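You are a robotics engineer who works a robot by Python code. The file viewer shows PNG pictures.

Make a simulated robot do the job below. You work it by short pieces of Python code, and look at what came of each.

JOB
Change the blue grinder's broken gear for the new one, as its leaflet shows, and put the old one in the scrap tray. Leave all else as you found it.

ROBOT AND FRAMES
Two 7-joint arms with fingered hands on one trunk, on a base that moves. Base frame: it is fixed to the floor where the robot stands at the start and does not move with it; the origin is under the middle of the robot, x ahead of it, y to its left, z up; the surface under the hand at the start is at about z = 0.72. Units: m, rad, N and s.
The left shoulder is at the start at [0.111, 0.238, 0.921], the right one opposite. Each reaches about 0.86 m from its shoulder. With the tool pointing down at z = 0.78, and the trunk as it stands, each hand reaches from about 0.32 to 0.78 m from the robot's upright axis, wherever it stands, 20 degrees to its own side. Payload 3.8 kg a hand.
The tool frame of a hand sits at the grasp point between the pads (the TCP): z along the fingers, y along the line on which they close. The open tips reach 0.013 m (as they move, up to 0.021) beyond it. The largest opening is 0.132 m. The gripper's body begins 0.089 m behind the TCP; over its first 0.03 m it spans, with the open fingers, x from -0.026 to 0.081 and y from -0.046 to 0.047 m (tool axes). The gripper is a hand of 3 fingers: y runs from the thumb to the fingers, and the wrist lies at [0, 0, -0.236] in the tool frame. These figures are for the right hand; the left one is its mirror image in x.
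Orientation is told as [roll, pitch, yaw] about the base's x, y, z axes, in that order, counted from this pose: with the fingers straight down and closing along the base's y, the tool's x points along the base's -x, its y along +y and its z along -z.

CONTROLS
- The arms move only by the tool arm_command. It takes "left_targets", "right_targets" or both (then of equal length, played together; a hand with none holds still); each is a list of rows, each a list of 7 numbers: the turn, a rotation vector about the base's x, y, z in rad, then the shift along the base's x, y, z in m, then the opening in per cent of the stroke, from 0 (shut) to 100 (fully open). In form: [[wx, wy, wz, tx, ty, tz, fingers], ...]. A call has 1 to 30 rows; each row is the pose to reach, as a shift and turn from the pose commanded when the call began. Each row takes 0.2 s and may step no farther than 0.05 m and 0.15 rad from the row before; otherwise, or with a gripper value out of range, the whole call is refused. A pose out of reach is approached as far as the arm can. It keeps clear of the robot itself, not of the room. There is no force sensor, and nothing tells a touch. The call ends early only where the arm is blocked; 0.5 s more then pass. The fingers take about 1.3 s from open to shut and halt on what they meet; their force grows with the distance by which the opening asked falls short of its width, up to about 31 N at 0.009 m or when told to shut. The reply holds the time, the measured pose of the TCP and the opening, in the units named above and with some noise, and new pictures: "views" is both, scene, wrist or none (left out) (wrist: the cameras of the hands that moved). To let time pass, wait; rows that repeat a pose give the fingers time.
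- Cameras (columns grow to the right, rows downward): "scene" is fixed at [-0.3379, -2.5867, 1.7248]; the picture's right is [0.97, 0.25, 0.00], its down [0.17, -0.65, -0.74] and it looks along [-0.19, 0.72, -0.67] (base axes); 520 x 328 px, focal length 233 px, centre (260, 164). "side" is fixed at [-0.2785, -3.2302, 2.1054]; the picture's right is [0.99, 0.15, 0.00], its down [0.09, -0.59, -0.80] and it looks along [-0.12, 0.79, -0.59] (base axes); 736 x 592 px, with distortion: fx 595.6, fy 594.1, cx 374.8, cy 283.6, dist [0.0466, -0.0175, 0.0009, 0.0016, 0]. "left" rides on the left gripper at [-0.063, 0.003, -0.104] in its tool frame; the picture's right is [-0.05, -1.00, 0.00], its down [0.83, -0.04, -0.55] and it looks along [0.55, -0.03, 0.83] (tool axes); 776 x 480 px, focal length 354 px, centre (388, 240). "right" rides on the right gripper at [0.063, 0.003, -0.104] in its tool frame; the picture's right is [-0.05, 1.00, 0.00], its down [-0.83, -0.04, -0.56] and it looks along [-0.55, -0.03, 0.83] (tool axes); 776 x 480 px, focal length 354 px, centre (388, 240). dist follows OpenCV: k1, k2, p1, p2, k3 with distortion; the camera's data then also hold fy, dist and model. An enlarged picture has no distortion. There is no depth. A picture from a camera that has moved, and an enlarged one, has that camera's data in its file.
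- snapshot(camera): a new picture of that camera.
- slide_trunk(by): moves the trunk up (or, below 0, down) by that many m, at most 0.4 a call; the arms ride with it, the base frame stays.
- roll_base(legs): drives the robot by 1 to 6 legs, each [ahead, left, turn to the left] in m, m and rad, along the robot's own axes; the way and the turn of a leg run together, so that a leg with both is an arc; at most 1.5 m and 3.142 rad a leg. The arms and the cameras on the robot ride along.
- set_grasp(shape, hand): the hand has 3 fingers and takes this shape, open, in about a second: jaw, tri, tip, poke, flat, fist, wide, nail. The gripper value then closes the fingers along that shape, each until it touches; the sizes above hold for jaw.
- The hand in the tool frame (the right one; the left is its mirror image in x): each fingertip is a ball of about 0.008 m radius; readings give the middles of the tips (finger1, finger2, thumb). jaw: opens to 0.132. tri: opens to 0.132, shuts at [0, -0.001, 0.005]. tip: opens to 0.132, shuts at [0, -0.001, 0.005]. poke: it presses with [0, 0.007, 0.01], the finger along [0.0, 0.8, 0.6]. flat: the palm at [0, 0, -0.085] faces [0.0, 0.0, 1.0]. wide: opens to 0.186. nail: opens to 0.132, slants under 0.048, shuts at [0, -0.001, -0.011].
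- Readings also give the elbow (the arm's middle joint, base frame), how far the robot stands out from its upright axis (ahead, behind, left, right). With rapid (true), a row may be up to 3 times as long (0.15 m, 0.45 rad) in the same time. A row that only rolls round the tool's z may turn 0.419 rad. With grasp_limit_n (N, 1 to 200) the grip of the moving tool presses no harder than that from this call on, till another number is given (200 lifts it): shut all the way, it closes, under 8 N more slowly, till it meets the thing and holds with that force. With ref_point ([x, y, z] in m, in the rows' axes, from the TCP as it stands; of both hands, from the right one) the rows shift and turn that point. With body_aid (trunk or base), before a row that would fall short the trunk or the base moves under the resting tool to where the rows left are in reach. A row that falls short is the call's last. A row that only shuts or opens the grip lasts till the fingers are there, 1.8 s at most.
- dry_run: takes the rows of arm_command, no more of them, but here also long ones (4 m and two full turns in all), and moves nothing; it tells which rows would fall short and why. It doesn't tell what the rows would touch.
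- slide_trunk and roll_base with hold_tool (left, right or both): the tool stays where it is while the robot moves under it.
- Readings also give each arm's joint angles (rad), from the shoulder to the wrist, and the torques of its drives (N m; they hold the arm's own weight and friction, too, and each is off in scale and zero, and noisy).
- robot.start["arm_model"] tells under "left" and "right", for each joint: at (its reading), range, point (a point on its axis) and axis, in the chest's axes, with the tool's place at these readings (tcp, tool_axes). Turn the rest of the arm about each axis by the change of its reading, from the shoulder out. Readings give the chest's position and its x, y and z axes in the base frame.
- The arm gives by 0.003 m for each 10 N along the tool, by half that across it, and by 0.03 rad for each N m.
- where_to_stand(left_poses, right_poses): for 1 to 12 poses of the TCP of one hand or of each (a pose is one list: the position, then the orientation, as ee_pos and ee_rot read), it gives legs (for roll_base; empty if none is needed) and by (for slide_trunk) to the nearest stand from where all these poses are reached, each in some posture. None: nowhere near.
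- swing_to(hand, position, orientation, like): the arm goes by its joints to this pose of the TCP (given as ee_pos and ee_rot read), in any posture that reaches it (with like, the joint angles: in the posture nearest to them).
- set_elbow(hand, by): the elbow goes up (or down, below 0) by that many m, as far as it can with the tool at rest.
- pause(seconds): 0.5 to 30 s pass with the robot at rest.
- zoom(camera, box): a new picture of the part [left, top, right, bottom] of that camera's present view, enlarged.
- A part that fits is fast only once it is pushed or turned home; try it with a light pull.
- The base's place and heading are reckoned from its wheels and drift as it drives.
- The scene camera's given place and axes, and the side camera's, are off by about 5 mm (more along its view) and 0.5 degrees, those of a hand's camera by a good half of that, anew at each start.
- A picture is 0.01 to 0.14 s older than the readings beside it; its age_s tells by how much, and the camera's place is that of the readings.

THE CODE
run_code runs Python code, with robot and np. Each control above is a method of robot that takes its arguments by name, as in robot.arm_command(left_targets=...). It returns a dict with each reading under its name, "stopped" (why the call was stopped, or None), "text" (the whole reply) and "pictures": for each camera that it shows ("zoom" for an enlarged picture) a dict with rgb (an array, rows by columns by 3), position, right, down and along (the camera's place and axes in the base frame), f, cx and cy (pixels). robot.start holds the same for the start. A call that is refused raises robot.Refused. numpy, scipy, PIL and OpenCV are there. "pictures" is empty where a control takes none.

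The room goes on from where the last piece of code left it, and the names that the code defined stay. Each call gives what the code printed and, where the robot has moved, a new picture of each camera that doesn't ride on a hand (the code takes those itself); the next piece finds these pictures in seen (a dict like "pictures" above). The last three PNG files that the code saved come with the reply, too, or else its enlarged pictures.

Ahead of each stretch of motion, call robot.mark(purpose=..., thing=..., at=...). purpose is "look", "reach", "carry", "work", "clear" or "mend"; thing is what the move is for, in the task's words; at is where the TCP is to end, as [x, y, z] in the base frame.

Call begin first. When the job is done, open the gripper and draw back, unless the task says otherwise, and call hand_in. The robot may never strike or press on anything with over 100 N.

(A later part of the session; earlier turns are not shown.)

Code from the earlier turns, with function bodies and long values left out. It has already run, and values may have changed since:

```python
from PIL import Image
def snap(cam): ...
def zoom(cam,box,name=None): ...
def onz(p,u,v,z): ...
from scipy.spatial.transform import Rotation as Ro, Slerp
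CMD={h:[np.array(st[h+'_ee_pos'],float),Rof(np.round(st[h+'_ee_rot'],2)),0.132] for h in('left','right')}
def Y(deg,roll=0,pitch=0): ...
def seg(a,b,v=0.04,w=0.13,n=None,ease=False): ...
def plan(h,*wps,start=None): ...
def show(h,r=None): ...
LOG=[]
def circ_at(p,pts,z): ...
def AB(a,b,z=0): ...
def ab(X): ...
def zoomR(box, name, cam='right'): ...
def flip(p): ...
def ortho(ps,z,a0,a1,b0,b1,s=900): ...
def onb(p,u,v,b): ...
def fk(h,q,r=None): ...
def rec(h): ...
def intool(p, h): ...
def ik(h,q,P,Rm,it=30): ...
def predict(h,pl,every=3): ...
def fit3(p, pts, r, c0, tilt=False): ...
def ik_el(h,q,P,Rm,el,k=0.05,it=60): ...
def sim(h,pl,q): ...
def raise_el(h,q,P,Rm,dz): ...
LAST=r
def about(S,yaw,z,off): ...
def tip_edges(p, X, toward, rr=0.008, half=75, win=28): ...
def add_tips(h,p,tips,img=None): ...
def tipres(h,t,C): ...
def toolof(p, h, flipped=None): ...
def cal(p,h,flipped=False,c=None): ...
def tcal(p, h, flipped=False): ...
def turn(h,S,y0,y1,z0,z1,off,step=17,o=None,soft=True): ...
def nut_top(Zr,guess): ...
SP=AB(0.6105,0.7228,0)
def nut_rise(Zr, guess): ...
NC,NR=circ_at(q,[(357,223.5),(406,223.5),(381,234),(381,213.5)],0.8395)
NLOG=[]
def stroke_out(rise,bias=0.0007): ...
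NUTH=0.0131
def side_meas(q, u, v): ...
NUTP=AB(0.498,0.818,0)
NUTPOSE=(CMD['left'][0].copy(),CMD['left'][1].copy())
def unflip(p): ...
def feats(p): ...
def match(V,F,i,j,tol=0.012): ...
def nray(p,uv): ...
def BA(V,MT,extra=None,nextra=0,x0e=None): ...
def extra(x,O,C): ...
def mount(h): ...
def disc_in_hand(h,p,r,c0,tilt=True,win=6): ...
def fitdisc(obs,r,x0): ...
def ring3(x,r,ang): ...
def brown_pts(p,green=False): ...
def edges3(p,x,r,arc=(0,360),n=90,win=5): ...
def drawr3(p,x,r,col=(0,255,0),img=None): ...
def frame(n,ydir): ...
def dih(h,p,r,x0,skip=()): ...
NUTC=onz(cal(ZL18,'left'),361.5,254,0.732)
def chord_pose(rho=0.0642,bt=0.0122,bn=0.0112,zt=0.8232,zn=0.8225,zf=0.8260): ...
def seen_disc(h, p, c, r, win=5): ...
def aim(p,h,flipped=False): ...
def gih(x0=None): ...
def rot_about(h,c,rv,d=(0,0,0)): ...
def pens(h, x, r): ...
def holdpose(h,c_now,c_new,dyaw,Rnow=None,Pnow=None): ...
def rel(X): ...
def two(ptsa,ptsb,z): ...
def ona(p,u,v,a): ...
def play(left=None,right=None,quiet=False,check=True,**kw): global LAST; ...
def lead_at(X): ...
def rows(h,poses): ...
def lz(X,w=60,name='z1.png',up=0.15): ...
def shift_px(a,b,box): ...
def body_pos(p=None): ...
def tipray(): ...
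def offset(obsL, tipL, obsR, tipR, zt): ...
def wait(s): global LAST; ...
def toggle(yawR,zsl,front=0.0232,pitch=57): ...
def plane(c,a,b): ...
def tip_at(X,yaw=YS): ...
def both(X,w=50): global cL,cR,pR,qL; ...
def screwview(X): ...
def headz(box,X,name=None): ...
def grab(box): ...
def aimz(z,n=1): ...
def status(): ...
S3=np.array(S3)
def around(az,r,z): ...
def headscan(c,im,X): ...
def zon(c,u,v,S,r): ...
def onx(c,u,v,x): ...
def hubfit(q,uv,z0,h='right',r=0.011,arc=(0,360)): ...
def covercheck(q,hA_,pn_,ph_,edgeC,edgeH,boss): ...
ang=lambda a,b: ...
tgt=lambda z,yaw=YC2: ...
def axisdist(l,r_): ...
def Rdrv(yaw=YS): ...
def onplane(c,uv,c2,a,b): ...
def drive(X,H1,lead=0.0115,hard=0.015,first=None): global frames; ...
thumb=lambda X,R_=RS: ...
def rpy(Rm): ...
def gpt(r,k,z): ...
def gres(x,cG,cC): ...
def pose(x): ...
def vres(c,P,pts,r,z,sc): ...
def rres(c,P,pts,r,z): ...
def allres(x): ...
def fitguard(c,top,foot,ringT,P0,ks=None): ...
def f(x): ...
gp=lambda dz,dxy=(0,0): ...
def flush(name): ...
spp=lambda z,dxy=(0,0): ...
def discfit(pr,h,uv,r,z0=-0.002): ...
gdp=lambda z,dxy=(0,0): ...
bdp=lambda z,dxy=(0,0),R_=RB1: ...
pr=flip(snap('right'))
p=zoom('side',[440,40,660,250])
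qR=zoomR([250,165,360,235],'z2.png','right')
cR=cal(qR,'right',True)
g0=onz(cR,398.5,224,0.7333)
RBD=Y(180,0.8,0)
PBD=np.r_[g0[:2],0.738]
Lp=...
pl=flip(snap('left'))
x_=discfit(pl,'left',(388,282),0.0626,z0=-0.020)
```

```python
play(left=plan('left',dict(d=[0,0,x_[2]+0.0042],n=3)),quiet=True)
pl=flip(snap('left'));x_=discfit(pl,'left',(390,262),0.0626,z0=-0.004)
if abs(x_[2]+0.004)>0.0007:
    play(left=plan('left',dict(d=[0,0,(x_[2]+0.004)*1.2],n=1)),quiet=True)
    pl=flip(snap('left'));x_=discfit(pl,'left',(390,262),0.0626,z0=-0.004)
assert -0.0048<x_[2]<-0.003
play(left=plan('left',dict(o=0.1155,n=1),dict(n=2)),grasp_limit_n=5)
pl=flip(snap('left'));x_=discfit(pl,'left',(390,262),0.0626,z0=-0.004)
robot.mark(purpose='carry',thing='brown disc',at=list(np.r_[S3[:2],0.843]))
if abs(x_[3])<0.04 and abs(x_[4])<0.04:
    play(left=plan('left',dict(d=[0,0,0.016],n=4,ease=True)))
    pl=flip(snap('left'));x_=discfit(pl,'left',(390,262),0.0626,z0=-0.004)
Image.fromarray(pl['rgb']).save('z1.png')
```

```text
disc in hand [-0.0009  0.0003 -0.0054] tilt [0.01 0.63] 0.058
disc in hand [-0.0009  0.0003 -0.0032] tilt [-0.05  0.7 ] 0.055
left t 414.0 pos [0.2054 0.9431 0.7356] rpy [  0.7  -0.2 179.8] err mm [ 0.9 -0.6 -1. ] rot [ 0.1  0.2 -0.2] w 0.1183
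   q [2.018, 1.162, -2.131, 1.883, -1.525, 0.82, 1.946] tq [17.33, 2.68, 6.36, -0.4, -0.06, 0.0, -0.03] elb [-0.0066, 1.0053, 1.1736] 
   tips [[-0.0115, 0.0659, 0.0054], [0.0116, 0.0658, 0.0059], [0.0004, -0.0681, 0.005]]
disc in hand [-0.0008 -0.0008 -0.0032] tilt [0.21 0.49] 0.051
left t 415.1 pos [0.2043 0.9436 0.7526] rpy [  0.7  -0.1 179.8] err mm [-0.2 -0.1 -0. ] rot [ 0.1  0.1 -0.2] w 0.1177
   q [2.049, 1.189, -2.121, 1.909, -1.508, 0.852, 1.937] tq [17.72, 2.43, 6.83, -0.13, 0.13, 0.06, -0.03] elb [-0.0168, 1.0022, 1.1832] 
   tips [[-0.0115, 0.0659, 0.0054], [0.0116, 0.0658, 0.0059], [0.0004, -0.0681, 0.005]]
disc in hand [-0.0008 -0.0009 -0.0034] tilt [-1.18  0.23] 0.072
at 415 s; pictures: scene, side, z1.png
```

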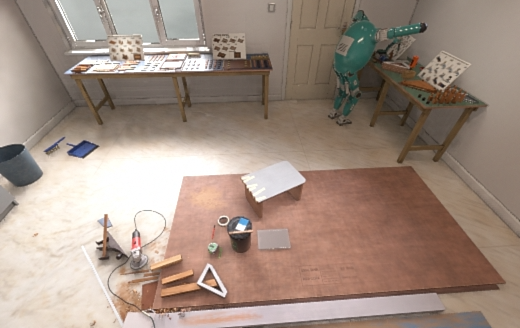

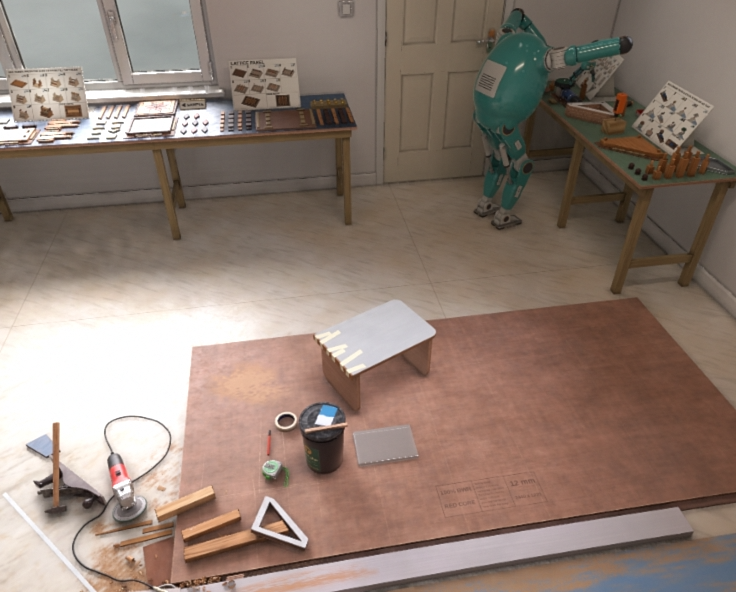

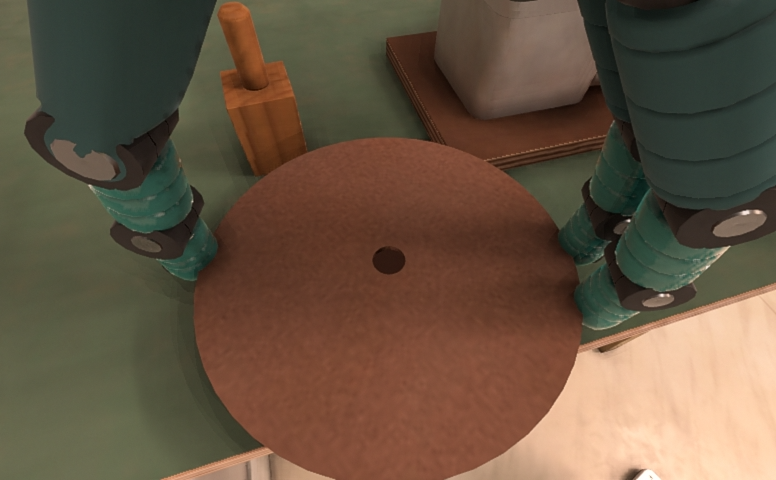

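```python
for i in range(2):
    wait(0.8)
    pl=flip(snap('left'));x_=discfit(pl,'left',(390,262),0.0626,z0=-0.004);print(LAST['time'],LAST['left_width'],LAST['left_fingertips'])
qR=zoomR([240,130,360,230],'z2.png','right')
Image.fromarray(pl['rgb']).save('z1.png')
```

```text
disc in hand [-0.0008 -0.0009 -0.0034] tilt [-1.18  0.2 ] 0.066
415.9 0.1177 [[-0.0115, 0.0659, 0.0054], [0.0116, 0.0658, 0.0059], [0.0004, -0.0681, 0.005]]
disc in hand [-0.0008 -0.0008 -0.0034] tilt [-1.19  0.25] 0.062
416.7 0.1177 [[-0.0115, 0.0659, 0.0054], [0.0116, 0.0658, 0.0059], [0.0004, -0.0681, 0.005]]
at 417 s; pictures: scene, side, z2.png, z1.png
```

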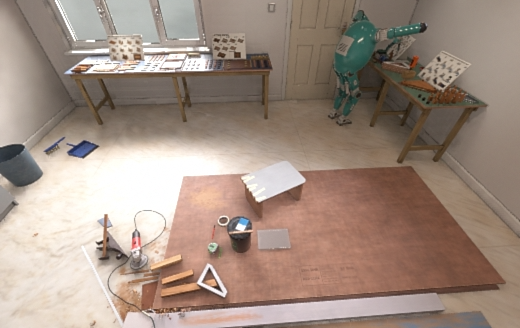

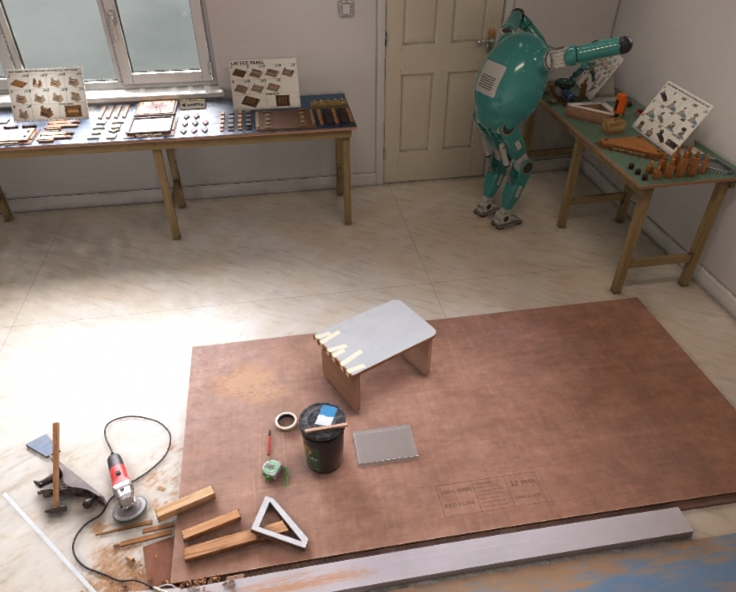

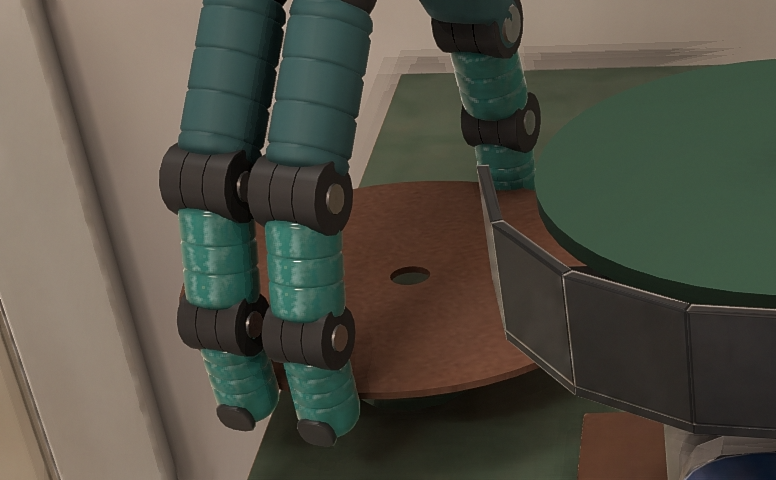

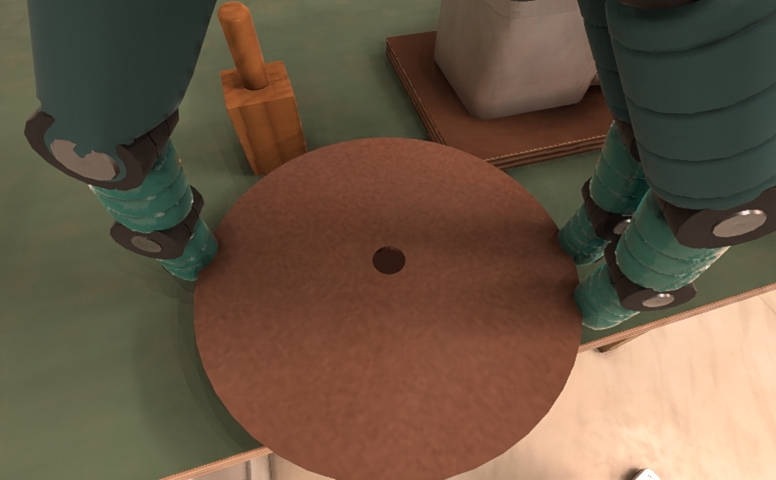

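```python
play(left=plan('left',dict(p=AB(0.508,0.828,0.795),n=6,ease=True)))
pl=flip(snap('left'));x2=discfit(pl,'left',(390,262),0.0626,z0=-0.004)
Image.fromarray(pl['rgb']).save('z1.png')
```

```text
left t 418.2 pos [0.2109 0.9483 0.7957] rpy [  0.7  -0.1 179.8] err mm [0.1 0.  0.7] rot [ 0.1  0.1 -0.2] w 0.1176
   q [2.121, 1.241, -2.08, 1.925, -1.429, 0.944, 1.883] tq [17.27, 2.05, 7.25, -0.47, 0.09, 0.07, -0.05] elb [-0.0309, 0.9985, 1.2026] 
   tips [[-0.0115, 0.0659, 0.0054], [0.0116, 0.0658, 0.0059], [0.0004, -0.0681, 0.005]]
disc in hand [-0.0009 -0.001  -0.0033] tilt [-1.4   0.23] 0.055
at 418 s; pictures: scene, side, z1.png
```

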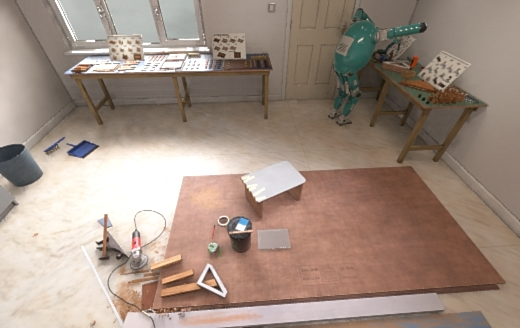

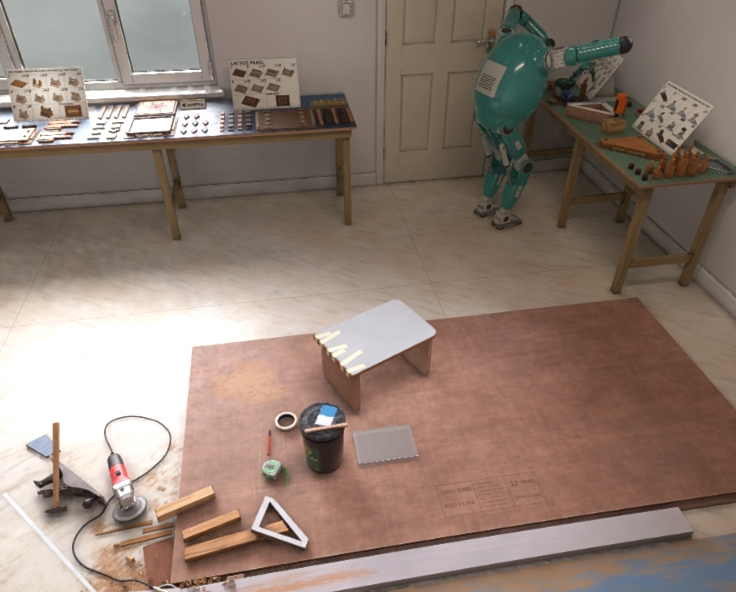

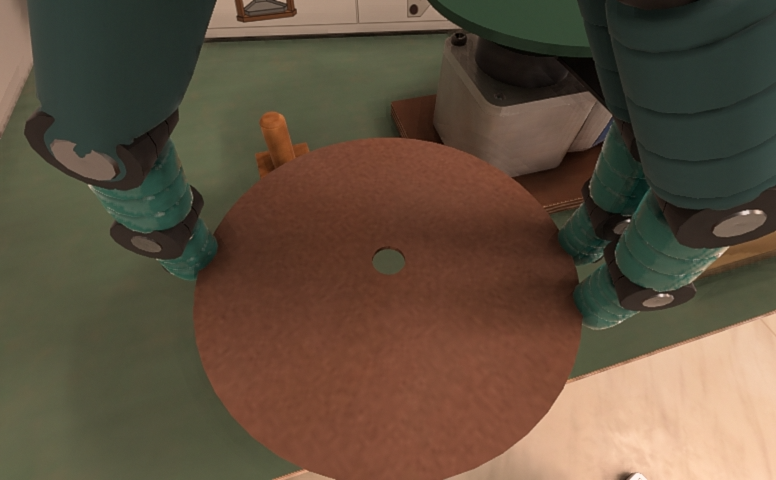

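```python
def curve(h,pts,R1,n,o=None):
    P0,R0_,w0=CMD[h];P=np.array([P0]+list(pts));rv=Ro.from_matrix(R1@R0_.T).as_rotvec()
    from math import comb
    k=len(P)-1;t=np.linspace(0,1,400);B=sum(comb(k,i)*((1-t)**(k-i)*t**i)[:,None]*P[i] for i in range(k+1))
    L=np.r_[0,np.cumsum(np.linalg.norm(np.diff(B,axis=0),axis=1))];out=[]
    for i in range(1,n+1):
        s=i/n;s=3*s*s-2*s**3
        out.append([np.array([np.interp(s*L[-1],L,B[:,j]) for j in range(3)]),Ro.from_rotvec(rv*s).as_matrix()@R0_,w0 if o is None else w0+(o-w0)*s])
    return out
ob=np.array([-x2[0],x2[1],-x2[2]+0.0012]);RB1=Y(178,0.3,0)
bdp=lambda z,dxy=(0,0),R_=RB1: np.r_[SP[:2]+dxy,z]-R_@ob
Lp=curve('left',[AB(0.51,0.827,0.87),AB(0.53,0.80,0.865),bdp(0.868),bdp(0.8465)],RB1,16)
for l in Lp: print(np.round(ab(l[0]),3),round(np.linalg.norm((l[0]-S3)[:2]),3))
```

```text
[0.508 0.828 0.797] 0.148
[0.508 0.828 0.803] 0.147
[0.509 0.827 0.813] 0.146
[0.511 0.825 0.825] 0.144
[0.515 0.821 0.838] 0.138
[0.522 0.812 0.85 ] 0.126
[0.533 0.801 0.858] 0.111
[0.545 0.788 0.862] 0.093
[0.557 0.775 0.864] 0.075
[0.569 0.762 0.865] 0.058
[0.581 0.751 0.864] 0.042
[0.591 0.74  0.863] 0.027
[0.6   0.732 0.861] 0.015
[0.606 0.726 0.857] 0.006
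[0.609 0.723 0.853] 0.002
[0.609 0.722 0.851] 0.002
at 418 s; pictures: none, as the robot has not moved
```

```python
play(left=Lp)
pl=flip(snap('left'));x_=discfit(pl,'left',(388,262),0.0626,z0=-0.004)
q=zoomR([348,232,428,297],'z1.png','left');c=cal(q,'left',True)
qR=zoomR([318,120,458,200],'z2.png','right');cR=cal(qR,'right',True)
```

```text
left t 421.8 pos [0.3413 0.8808 0.8501] rpy [  0.1   0.  177.9] err mm [ 0.3 -0.5 -0.9] rot [ 0.2 -0.  -0.1] w 0.1177
   q [2.239, 0.887, -1.957, 1.641, -1.21, 1.087, 1.906] tq [21.04, 2.72, 7.47, -1.41, -0.09, -0.06, 0.02] elb [0.0816, 0.9537, 1.2192] 
   tips [[-0.012, 0.0664, 0.0058], [0.0118, 0.0657, 0.0044], [-0.0004, -0.0678, 0.0035]]
disc in hand [-0.0007 -0.0012 -0.0034] tilt [1.16 0.48] 0.074
at 422 s; pictures: scene, side, z1.png, z2.png
```

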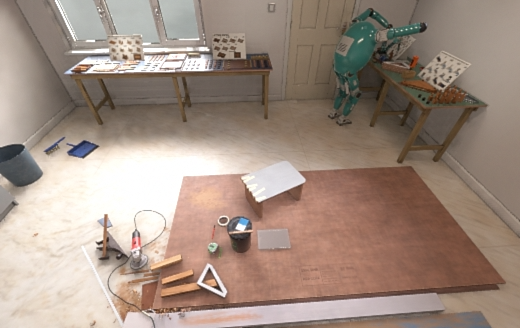

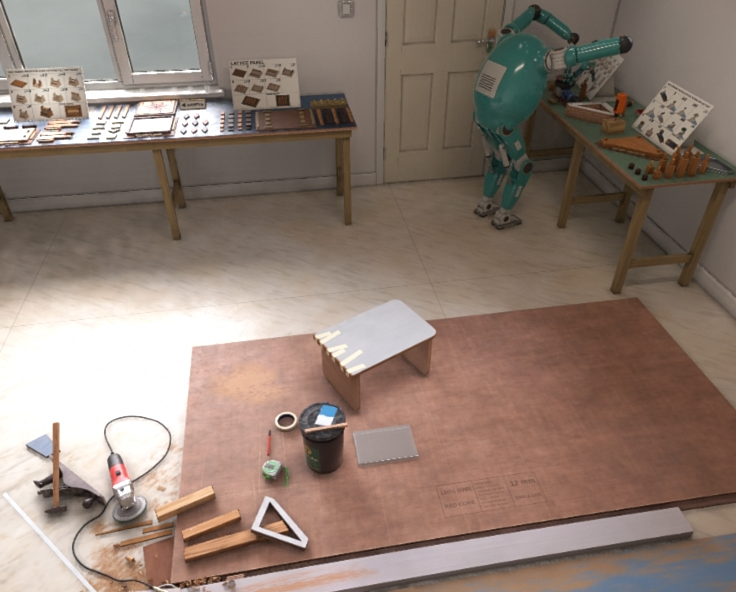

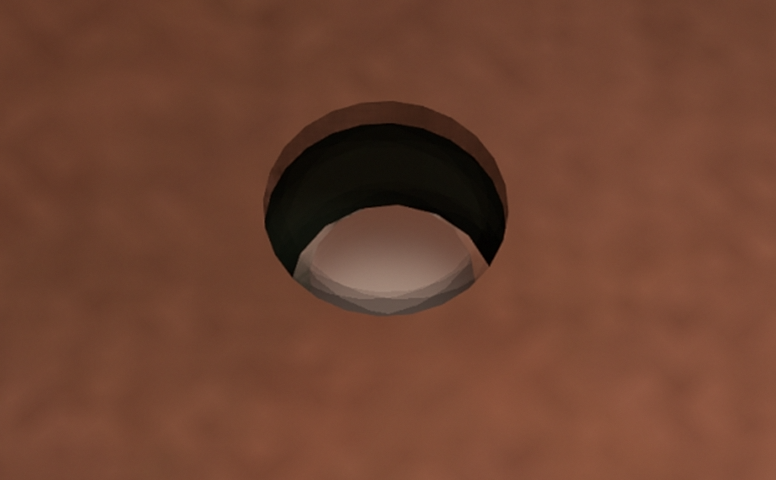

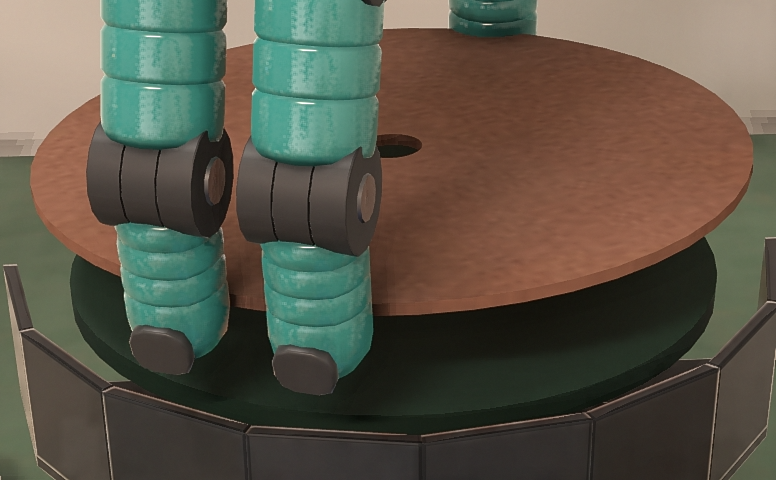

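```python
import inspect
q=zoomR([348,232,428,297],'z1.png','left');c=cal(q,'left',True)
tip,r=circ_at(c,[(332,224),(360,209),(397,205),(440,214),(470,238)],0.840)
print(tip,r,rel(tip))
P,Rm=toolof(q,'left',True)
print(P, ob, (Rm.T@(tip-P)))
Z=zoomR([300,100,480,211],'z2.png','right')
```

```text
[0.3421 0.8824 0.84  ] 0.004606848443893782 [ -0.4   0.6 840. ]
[0.3413 0.8817 0.8511] [ 0.0009 -0.001   0.0045] [ 0.0008 -0.0008  0.0111]
at 422 s; pictures: z1.png, z2.png
```

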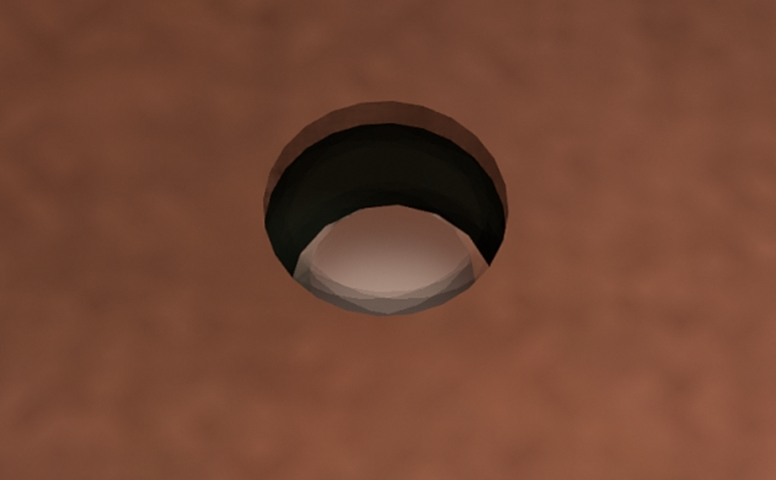

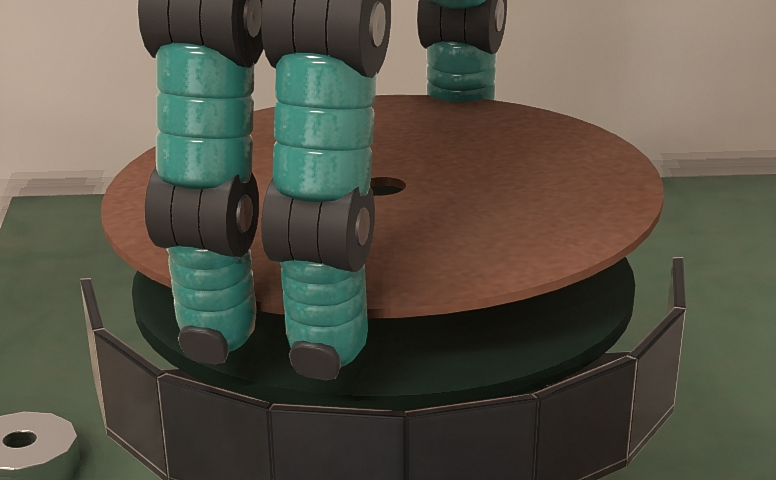

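```python
hp=[(264,212),(290,145),(335,110),(386,101),(440,111),(485,148),(508,210),(490,266),(440,304),(386,315),(330,303),(292,275)]
for zt in (0.8467,0.8477,0.8487):
    hc,hr=circ_at(c,hp,zt);print(zt,np.round(hc,4),round(hr,4),np.round((tip-hc)*1000,2))
tp=[(332,224),(360,209),(397,205),(440,214),(470,238),(476,262),(440,292),(390,298),(335,287),(308,262)]
print(circ_at(c,tp,0.840))
print(show('left'))
```

```text
0.8467 [0.3428 0.8828 0.8467] 0.0057 [-0.66 -0.4  -6.7 ]
0.8477 [0.3422 0.8828 0.8477] 0.0056 [-0.08 -0.4  -7.7 ]
0.8487 [0.3416 0.8828 0.8487] 0.0055 [ 0.5  -0.39 -8.7 ]
(array([0.3439, 0.8825, 0.84  ]), np.float64(0.003363314909556142))
left t 421.8 pos [0.3413 0.8808 0.8501] rpy [  0.1   0.  177.9] err mm [ 0.3 -0.5 -0.9] rot [ 0.2 -0.  -0.1] w 0.1177
   q [2.239, 0.887, -1.957, 1.641, -1.21, 1.087, 1.906] tq [21.04, 2.72, 7.47, -1.41, -0.09, -0.06, 0.02] elb [0.0816, 0.9537, 1.2192] 
   tips [[-0.012, 0.0664, 0.0058], [0.0118, 0.0657, 0.0044], [-0.0004, -0.0678, 0.0035]]
None
at 422 s; pictures: none, as the robot has not moved
```

```python
R2=Y(178,3.0,0)
dxy=np.array([0.0002,-0.0003])
p1=bdp(0.8400,dxy);p2=bdp(0.8362,dxy,R2)
for p_,R_ in((p1,RB1),(p2,R2)):
    print(np.round(p_,4),[np.round((p_+R_@np.array([0,y,0.0145]))[2],4) for y in(0.068,-0.069)],[np.round(ab(p_+R_@np.array([0,y,0.0145])),3) for y in(0.068,-0.069)])
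```

```text
[0.3412 0.881  0.8445] [np.float64(0.8303), np.float64(0.8296)] [array([0.585, 0.658, 0.83 ]), array([0.634, 0.786, 0.83 ])]
[0.3412 0.8812 0.8407] [np.float64(0.8298), np.float64(0.8226)] [array([0.585, 0.658, 0.83 ]), array([0.634, 0.786, 0.823])]
at 422 s; pictures: none, as the robot has not moved
```

```python
robot.mark(purpose='carry',thing='brown disc',at=list(map(float,p2)))
pl=plan('left',dict(p=p1,n=4),dict(p=p2,R=R2,n=3))
play(left=pl)
q=zoomR([328,215,448,290],'z1.png','left')
Z=zoomR([300,100,480,211],'z2.png','right')
```

```text
left t 423.6 pos [0.3424 0.8806 0.8397] rpy [  2.9   0.  178. ] err mm [ 1.2 -0.6 -1. ] rot [ 0.1 -0.  -0. ] w 0.1177
   q [2.197, 0.894, -1.939, 1.614, -1.18, 1.075, 1.861] tq [21.28, 2.58, 7.7, -1.31, 0.11, 0.06, -0.02] elb [0.0793, 0.9605, 1.2066] 
   tips [[-0.012, 0.0664, 0.0058], [0.0118, 0.0657, 0.0044], [-0.0004, -0.0678, 0.0035]]
at 424 s; pictures: scene, side, z1.png, z2.png
```

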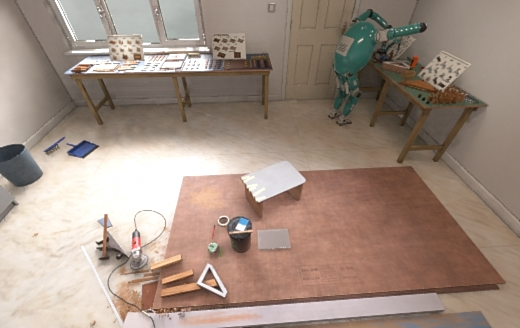

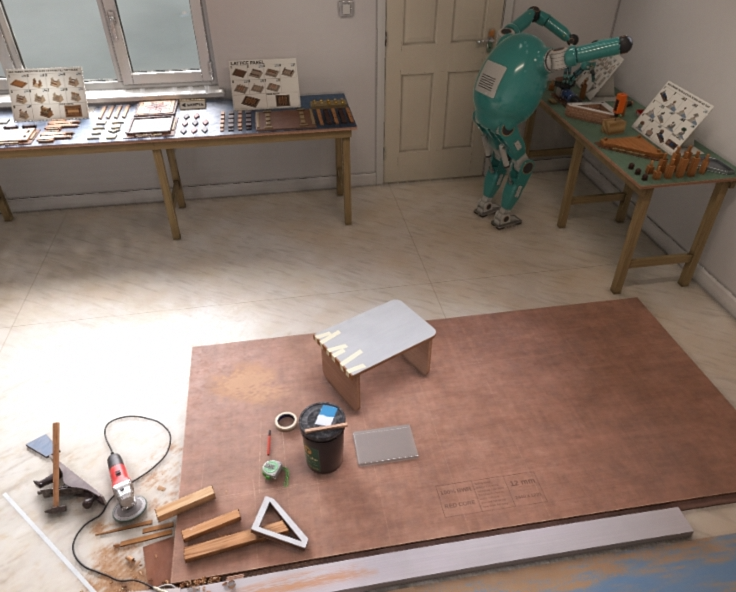

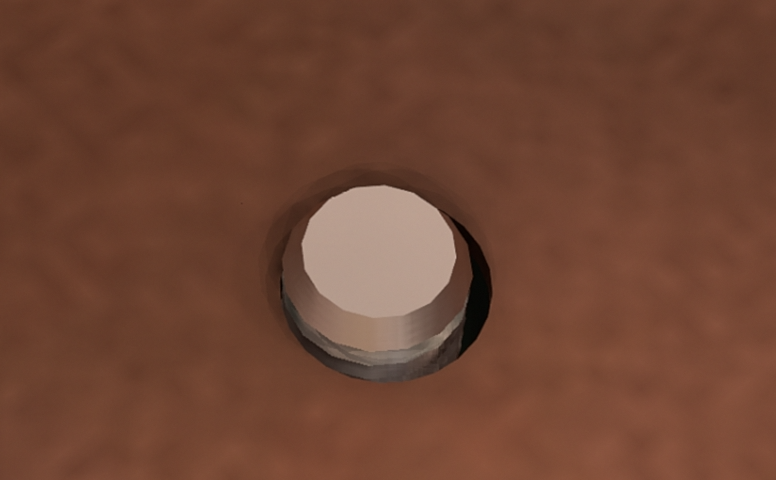

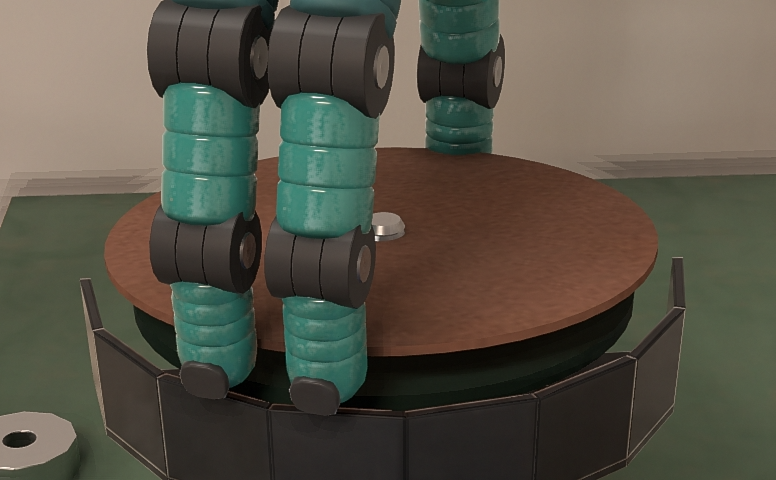

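```python
robot.mark(purpose='clear',thing='brown disc',at=list(map(float,p2+[0,0,0.03])))
pl=plan('left',dict(o=0.132,n=2),dict(d=[0,0,0.0005],n=1),dict(d=[0,0,0.03],R=RB1,n=3))
play(left=pl)
q=zoomR([288,180,488,304],'z1.png','left')
Z=zoomR([300,100,480,211],'z2.png','right')
Z3=zoomR([250,170,350,232],'z3.png','right')
```

```text
left t 425.9 pos [0.3416 0.8803 0.8725] rpy [  0.6  -0.1 178. ] err mm [ 0.4 -0.9  1.3] rot [-0.3  0.1 -0. ] w 0.1316
   q [2.264, 0.906, -1.932, 1.642, -1.182, 1.127, 1.892] tq [20.56, 3.19, 7.74, -1.44, 0.11, 0.09, -0.07] elb [0.0764, 0.9531, 1.2247] 
   tips [[-0.0118, 0.0737, 0.0058], [0.0112, 0.0734, 0.0046], [-0.0006, -0.076, 0.0041]]
at 426 s; pictures: scene, side, z1.png, z2.png, z3.png
```

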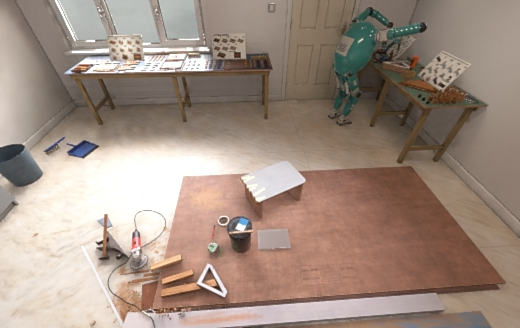

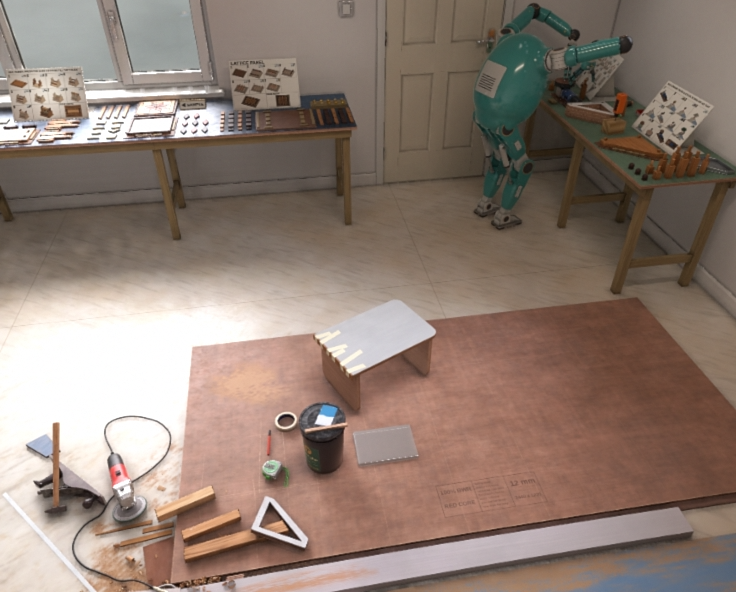

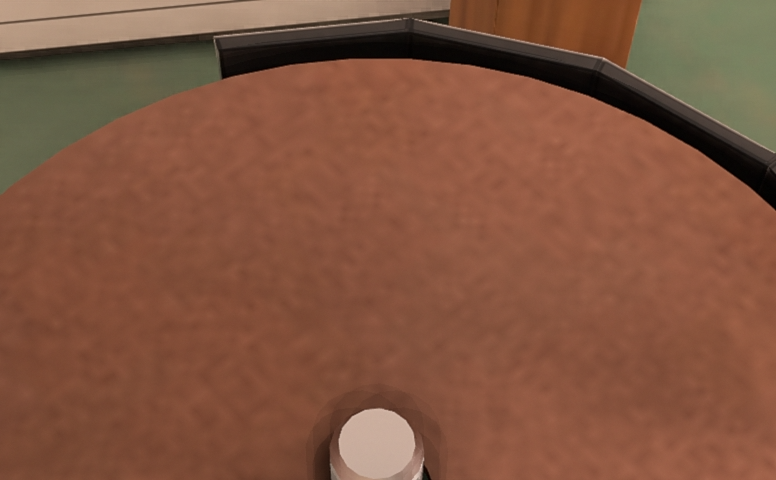

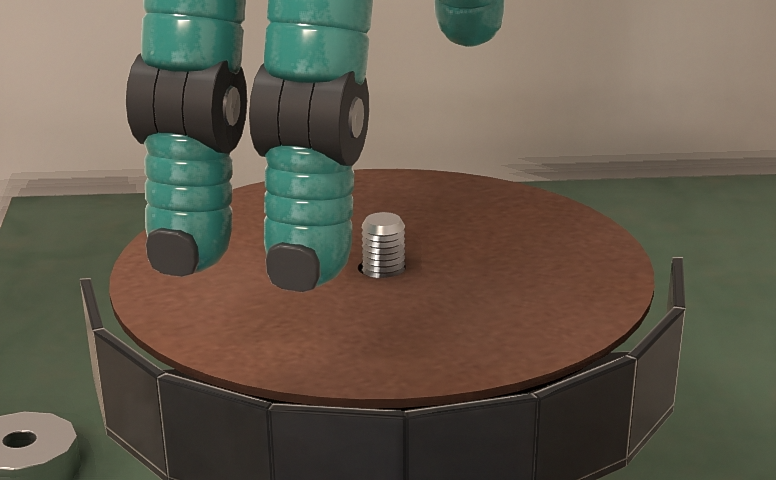

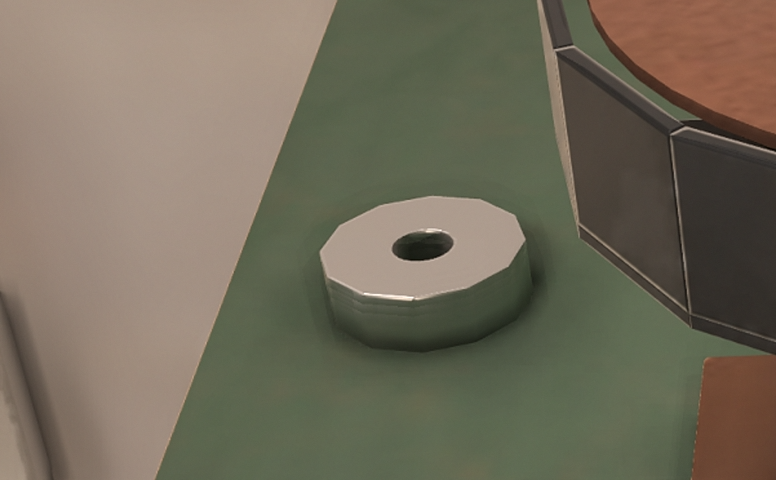

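```python
c3=cal(Z3,'right',True)
N0=onz(c3,422.5,245,0.7315);print('nut',np.round(N0,4),np.round(ab(N0),4))
vs=[(320,256),(327,279),(362,294),(415,298),(468,288),(510,267),(527,238),(516,214),(484,199),(435,196),(384,205),(341,227)]
V=np.array([onz(c3,u,v,0.7315) for u,v in vs]);cc=V.mean(0);print(np.round(ab(cc),4),np.round(np.linalg.norm(V-cc,axis=1),4),np.round(np.degrees(np.arctan2(*(V-cc)[:,[1,0]].T)),1))
c2=cal(Z,'right',True)
print('tip',rel(onz(c2,384,219,0.840)))
print('disc hole',[ (z,np.round(rel(onz(c2,381,268,z)),1)) for z in(0.8275,0.8285,0.8295)])
print('NUTPOSE',ab(NUTPOSE[0]), NC, NR)
snapL=flip(snap('left'));Image.fromarray(snapL['rgb']).save('l.png')
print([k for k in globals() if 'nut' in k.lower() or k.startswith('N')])
```

```text
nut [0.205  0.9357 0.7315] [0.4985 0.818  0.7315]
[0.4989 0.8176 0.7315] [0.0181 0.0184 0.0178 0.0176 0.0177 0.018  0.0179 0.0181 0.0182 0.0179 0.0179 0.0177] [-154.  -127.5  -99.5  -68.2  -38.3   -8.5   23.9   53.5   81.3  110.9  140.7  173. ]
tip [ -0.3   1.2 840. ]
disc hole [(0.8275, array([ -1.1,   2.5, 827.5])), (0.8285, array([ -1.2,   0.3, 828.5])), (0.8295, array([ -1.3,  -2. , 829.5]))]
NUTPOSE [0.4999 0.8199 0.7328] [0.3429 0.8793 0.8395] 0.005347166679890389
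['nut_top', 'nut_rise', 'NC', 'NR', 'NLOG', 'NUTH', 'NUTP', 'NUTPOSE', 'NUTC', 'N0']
at 426 s; pictures: l.png
```

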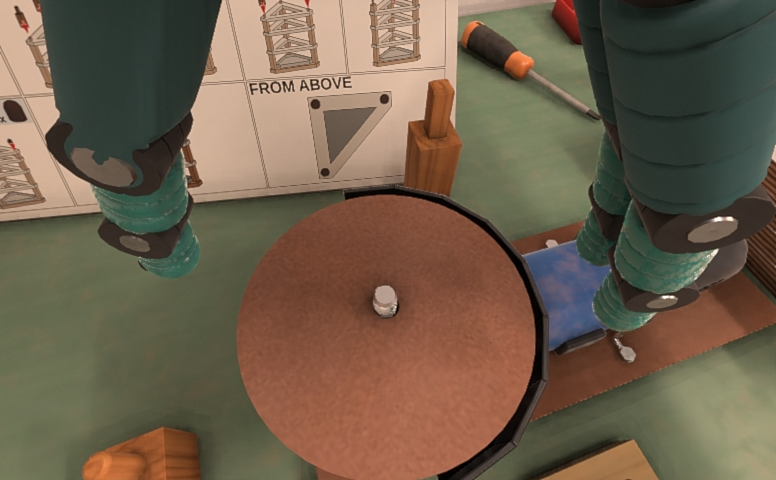

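```python
print(NLOG);print(NUTH,NUTP,NUTC)
for L in LOG:
    pass
print(len(LOG), list(LOG[-1].keys()))
idx=[i for i,L in enumerate(LOG)]
def lw(L):
    try:
        return L['left']
    except Exception as e: return None
print({k:(v if k!='text' else '') for k,v in LOG[-1].items()})
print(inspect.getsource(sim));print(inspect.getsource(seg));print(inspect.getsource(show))
```

```text
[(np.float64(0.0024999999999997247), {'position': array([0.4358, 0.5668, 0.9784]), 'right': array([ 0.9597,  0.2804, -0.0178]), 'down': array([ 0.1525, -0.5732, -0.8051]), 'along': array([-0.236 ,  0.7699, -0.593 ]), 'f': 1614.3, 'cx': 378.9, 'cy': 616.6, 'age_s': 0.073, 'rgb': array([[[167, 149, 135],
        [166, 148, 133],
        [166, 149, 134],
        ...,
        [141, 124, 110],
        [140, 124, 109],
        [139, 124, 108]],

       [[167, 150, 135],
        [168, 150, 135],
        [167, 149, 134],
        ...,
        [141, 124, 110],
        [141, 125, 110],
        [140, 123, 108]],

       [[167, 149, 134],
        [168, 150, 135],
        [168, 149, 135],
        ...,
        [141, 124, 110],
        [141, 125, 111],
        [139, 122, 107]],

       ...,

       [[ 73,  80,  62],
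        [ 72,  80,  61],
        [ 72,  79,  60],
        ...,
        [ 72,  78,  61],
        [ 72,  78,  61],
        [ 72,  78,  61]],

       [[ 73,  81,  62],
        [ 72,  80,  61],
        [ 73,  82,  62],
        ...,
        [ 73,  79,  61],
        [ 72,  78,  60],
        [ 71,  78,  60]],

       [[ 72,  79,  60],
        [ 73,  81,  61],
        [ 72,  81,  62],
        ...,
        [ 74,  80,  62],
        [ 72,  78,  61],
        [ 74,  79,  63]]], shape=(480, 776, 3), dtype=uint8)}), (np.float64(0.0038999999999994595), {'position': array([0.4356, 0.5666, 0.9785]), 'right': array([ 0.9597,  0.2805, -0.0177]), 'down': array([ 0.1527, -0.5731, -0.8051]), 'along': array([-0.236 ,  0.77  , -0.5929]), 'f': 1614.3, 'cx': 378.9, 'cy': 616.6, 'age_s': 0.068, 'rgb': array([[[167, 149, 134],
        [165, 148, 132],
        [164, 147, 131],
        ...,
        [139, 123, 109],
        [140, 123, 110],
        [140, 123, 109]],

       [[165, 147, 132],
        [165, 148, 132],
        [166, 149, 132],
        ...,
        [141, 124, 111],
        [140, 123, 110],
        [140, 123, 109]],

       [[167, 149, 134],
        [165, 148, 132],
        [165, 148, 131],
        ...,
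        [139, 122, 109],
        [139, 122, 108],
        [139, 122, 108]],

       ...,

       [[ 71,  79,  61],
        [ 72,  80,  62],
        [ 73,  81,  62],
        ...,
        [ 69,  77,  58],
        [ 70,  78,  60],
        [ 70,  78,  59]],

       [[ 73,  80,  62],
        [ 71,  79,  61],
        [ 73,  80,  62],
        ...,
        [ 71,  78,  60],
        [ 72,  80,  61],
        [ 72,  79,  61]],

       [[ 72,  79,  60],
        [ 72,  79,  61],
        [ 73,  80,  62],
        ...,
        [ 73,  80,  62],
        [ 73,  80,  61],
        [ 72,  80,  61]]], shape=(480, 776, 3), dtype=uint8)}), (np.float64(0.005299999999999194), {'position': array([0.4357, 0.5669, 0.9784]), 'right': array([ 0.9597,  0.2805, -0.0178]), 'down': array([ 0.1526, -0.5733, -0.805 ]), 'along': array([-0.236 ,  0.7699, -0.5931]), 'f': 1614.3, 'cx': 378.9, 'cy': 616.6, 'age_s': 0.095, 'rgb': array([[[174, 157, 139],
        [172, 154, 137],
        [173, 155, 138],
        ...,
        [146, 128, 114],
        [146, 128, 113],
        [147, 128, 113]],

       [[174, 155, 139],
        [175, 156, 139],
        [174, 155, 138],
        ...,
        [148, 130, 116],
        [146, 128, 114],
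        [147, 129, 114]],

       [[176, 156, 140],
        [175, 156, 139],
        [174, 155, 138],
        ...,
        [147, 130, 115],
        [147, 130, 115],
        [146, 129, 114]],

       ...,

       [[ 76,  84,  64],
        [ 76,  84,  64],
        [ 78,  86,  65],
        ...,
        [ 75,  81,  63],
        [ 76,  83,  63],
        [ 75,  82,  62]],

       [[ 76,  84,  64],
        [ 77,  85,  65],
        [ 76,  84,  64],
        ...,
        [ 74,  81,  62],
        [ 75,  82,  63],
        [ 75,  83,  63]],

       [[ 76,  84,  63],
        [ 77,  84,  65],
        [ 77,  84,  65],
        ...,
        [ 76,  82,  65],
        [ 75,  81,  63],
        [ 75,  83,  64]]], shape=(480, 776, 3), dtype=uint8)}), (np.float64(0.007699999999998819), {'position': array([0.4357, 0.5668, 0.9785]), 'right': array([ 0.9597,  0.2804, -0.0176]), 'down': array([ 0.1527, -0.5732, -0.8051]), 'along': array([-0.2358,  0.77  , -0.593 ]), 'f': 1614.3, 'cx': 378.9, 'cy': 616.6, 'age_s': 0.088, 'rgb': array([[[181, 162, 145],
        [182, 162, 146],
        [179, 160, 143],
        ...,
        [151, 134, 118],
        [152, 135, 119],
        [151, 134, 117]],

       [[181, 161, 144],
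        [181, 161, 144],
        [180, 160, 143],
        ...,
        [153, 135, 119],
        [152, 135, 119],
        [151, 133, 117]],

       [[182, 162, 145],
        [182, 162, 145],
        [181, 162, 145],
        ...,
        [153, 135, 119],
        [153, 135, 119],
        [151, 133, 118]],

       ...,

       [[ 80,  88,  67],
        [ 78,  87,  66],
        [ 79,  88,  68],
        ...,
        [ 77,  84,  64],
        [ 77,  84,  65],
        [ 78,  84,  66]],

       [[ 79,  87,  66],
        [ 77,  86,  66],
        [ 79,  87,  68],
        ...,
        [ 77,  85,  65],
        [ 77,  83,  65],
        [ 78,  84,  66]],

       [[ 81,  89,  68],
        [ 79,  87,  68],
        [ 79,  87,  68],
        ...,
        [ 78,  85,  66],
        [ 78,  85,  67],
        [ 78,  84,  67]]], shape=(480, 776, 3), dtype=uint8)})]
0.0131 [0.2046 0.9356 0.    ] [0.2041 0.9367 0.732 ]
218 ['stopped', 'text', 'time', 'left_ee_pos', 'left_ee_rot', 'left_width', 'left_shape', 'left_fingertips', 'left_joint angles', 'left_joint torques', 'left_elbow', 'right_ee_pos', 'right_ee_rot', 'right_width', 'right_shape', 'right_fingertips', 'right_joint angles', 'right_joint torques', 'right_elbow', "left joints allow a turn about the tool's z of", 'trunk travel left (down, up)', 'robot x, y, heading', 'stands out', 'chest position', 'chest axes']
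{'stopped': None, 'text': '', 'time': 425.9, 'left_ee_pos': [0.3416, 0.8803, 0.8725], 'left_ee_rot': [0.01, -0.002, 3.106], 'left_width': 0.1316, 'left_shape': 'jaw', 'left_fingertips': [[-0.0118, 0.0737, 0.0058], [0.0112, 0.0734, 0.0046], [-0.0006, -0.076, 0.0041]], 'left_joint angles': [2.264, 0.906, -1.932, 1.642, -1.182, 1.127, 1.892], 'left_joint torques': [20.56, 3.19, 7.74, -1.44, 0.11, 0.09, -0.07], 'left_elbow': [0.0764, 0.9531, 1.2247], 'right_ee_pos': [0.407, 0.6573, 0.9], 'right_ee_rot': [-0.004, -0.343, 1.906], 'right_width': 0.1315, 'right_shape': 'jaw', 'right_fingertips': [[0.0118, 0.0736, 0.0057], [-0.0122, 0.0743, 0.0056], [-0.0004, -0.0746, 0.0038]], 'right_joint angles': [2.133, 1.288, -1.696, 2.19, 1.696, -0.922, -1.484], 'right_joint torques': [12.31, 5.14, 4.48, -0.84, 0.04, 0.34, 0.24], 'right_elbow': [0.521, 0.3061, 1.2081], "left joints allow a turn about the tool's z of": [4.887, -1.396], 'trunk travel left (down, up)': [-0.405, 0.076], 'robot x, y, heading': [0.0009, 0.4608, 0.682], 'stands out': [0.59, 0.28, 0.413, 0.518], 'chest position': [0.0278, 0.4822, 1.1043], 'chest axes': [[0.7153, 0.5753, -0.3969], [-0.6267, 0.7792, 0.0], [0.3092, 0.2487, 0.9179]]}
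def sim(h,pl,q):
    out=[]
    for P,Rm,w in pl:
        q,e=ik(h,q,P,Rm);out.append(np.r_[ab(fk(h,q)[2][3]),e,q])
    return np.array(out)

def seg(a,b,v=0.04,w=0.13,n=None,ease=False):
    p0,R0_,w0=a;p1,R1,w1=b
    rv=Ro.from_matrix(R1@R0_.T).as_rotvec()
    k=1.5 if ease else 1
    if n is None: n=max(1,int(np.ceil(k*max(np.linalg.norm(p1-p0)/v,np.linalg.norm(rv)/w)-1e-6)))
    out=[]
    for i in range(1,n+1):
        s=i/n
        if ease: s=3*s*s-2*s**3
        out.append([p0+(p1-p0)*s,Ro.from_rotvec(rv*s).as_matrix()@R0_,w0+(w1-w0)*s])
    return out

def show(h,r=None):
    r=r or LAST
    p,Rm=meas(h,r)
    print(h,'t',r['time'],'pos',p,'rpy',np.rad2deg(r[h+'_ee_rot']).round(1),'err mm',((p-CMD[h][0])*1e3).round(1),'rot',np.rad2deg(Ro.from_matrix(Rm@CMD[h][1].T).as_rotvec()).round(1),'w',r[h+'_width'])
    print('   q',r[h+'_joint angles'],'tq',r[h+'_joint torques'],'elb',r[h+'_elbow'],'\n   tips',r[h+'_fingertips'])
at 426 s; pictures: none, as the robot has not moved
```

```python
for i,L in enumerate(LOG[:45]):
    if 0.028<L['left_width']<0.05: print(i,L['time'],L['left_ee_pos'],np.round(np.degrees(L['left_ee_rot']),1),L['left_width'],L['left_joint torques'][-1],L['left_fingertips'])
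NUT=np.array([0.2048,0.9356,0])
OFFN=(0,0.0025)
RN=Y(187,0.8,0)
def ntp(C,z,R_,off=OFFN,dz=0.0075):
    # TCP for the nut's axis at C
    return np.r_[(np.r_[C[:2],0]-R_@np.array([off[0],off[1],dz]))[:2],z]
pa=ntp(NUT,0.760,RN)
pl=curve('left',[np.r_[pa[:2],0.90]*0.9+0.1*np.r_[CMD['left'][0][:2],0.90],np.r_[pa[:2],0.84],pa],RN,11,o=0.06)
q0=np.array(LAST['left_joint angles'])
s=sim('left',pl,q0);print(np.round(s[:,:4],3))
for P,R_,w in pl: print(np.round(ab(P),3),round(w,3))
```

```text
10 40.2 [0.3398, 0.8822, 0.8426] [ -0.1   0.  -89.9] 0.0289 0.02 [[-0.0127, 0.0259, 0.0056], [0.0127, 0.0252, 0.0064], [0.0005, -0.0232, 0.0043]]
13 47.1 [0.3398, 0.8849, 0.8426] [   0.2   -0.2 -119.9] 0.0461 -0.02 [[-0.0129, 0.0305, 0.0049], [0.0112, 0.0304, 0.0058], [0.0002, -0.0323, 0.004]]
14 51.0 [0.339, 0.8822, 0.8435] [  0.1   0.1 -95.3] 0.0459 0.02 [[-0.0129, 0.0305, 0.0049], [0.0112, 0.0304, 0.0058], [0.0002, -0.0323, 0.004]]
15 51.7 [0.3408, 0.8833, 0.8437] [  0.1   0.1 -95.1] 0.0293 -0.02 [[-0.0117, 0.0244, 0.0058], [0.0125, 0.0252, 0.0057], [0.0, -0.0224, 0.004]]
17 56.8 [0.3409, 0.8839, 0.8442] [  -0.1   -0.1 -120.1] 0.0451 -0.03 [[-0.0122, 0.031, 0.0046], [0.0121, 0.0307, 0.0072], [-0.0007, -0.0321, 0.0036]]
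18 60.6 [0.3403, 0.8824, 0.8443] [  0.4  -0.1 -95. ] 0.0452 -0.06 [[-0.0122, 0.031, 0.0046], [0.0121, 0.0307, 0.0072], [-0.0007, -0.0321, 0.0036]]
19 61.8 [0.3393, 0.8814, 0.8439] [  0.2   0.2 -94.8] 0.0284 0.02 [[-0.0122, 0.022, 0.0049], [0.0122, 0.0233, 0.0058], [-0.0005, -0.0218, 0.0041]]
21 67.0 [0.3397, 0.8842, 0.8468] [   0.3    0.1 -120.3] 0.0455 -0.01 [[-0.0117, 0.0311, 0.0052], [0.0122, 0.0307, 0.0049], [-0.0003, -0.0324, 0.0048]]
22 70.8 [0.3397, 0.8806, 0.845] [  0.2   0.1 -95.1] 0.0454 0.05 [[-0.0117, 0.0311, 0.0052], [0.0122, 0.0307, 0.0049], [-0.0003, -0.0324, 0.0048]]
23 72.2 [0.341, 0.8816, 0.8457] [  0.2   0.1 -94.7] 0.0282 -0.04 [[-0.012, 0.0231, 0.0047], [0.0117, 0.0221, 0.0052], [0.0006, -0.022, 0.004]]
25 77.4 [0.34, 0.8827, 0.8475] [   0.1   -0.1 -119.7] 0.0451 -0.03 [[-0.0121, 0.031, 0.0059], [0.0113, 0.0308, 0.0054], [0.0002, -0.0321, 0.0037]]
26 81.3 [0.3382, 0.8832, 0.8496] [  0.2   0.  -95.1] 0.0456 0.03 [[-0.0121, 0.031, 0.0059], [0.0113, 0.0308, 0.0054], [0.0003, -0.032, 0.0033]]
[[0.379 0.881 1.227 0.   ]
 [0.368 0.89  1.23  0.   ]
 [0.352 0.904 1.235 0.   ]
 [0.331 0.92  1.237 0.   ]
 [0.309 0.936 1.237 0.   ]
 [0.292 0.949 1.23  0.   ]
 [0.289 0.955 1.219 0.   ]
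 [0.294 0.956 1.207 0.   ]
 [0.301 0.956 1.197 0.   ]
 [0.307 0.955 1.189 0.   ]
 [0.309 0.954 1.186 0.   ]]
[0.606 0.726 0.872] 0.13
[0.595 0.735 0.875] 0.126
[0.578 0.75  0.878] 0.119
[0.558 0.768 0.878] 0.11
[0.536 0.788 0.872] 0.101
[0.516 0.805 0.855] 0.091
[0.505 0.815 0.829] 0.082
[0.5   0.819 0.802] 0.073
[0.499 0.82  0.78 ] 0.066
[0.499 0.82  0.765] 0.062
[0.499 0.82  0.76 ] 0.06
at 426 s; pictures: none, as the robot has not moved
```

```python
robot.mark(purpose='reach',thing='nut',at=list(map(float,ntp(NUT,0.7335,RN))))
pa=ntp(NUT,0.752,RN)
pl=curve('left',[np.r_[pa[:2],0.90]*0.9+0.1*np.r_[CMD['left'][0][:2],0.90],np.r_[pa[:2],0.84],pa],RN,11,o=0.05)
play(left=pl)
q=lz(np.r_[NUT[:2],0.7315],w=200,name='z1.png',up=0)
Z3=zoomR([250,170,350,232],'z3.png','right')
```

```text
left t 428.6 pos [0.2027 0.9363 0.7526] rpy [   0.6   -0.2 -173.1] err mm [-1.8 -1.9  0.6] rot [ 0.1  0.2 -0.1] w 0.0491
   q [2.086, 1.183, -2.152, 1.937, -1.517, 0.838, 2.096] tq [18.06, 2.59, 6.7, 0.12, -0.07, -0.01, 0.02] elb [-0.014, 1.0028, 1.184] 
   tips [[-0.0124, 0.0311, 0.005], [0.0121, 0.032, 0.005], [0.0001, -0.0334, 0.0044]]
at 429 s; pictures: scene, side, z1.png, z3.png
```

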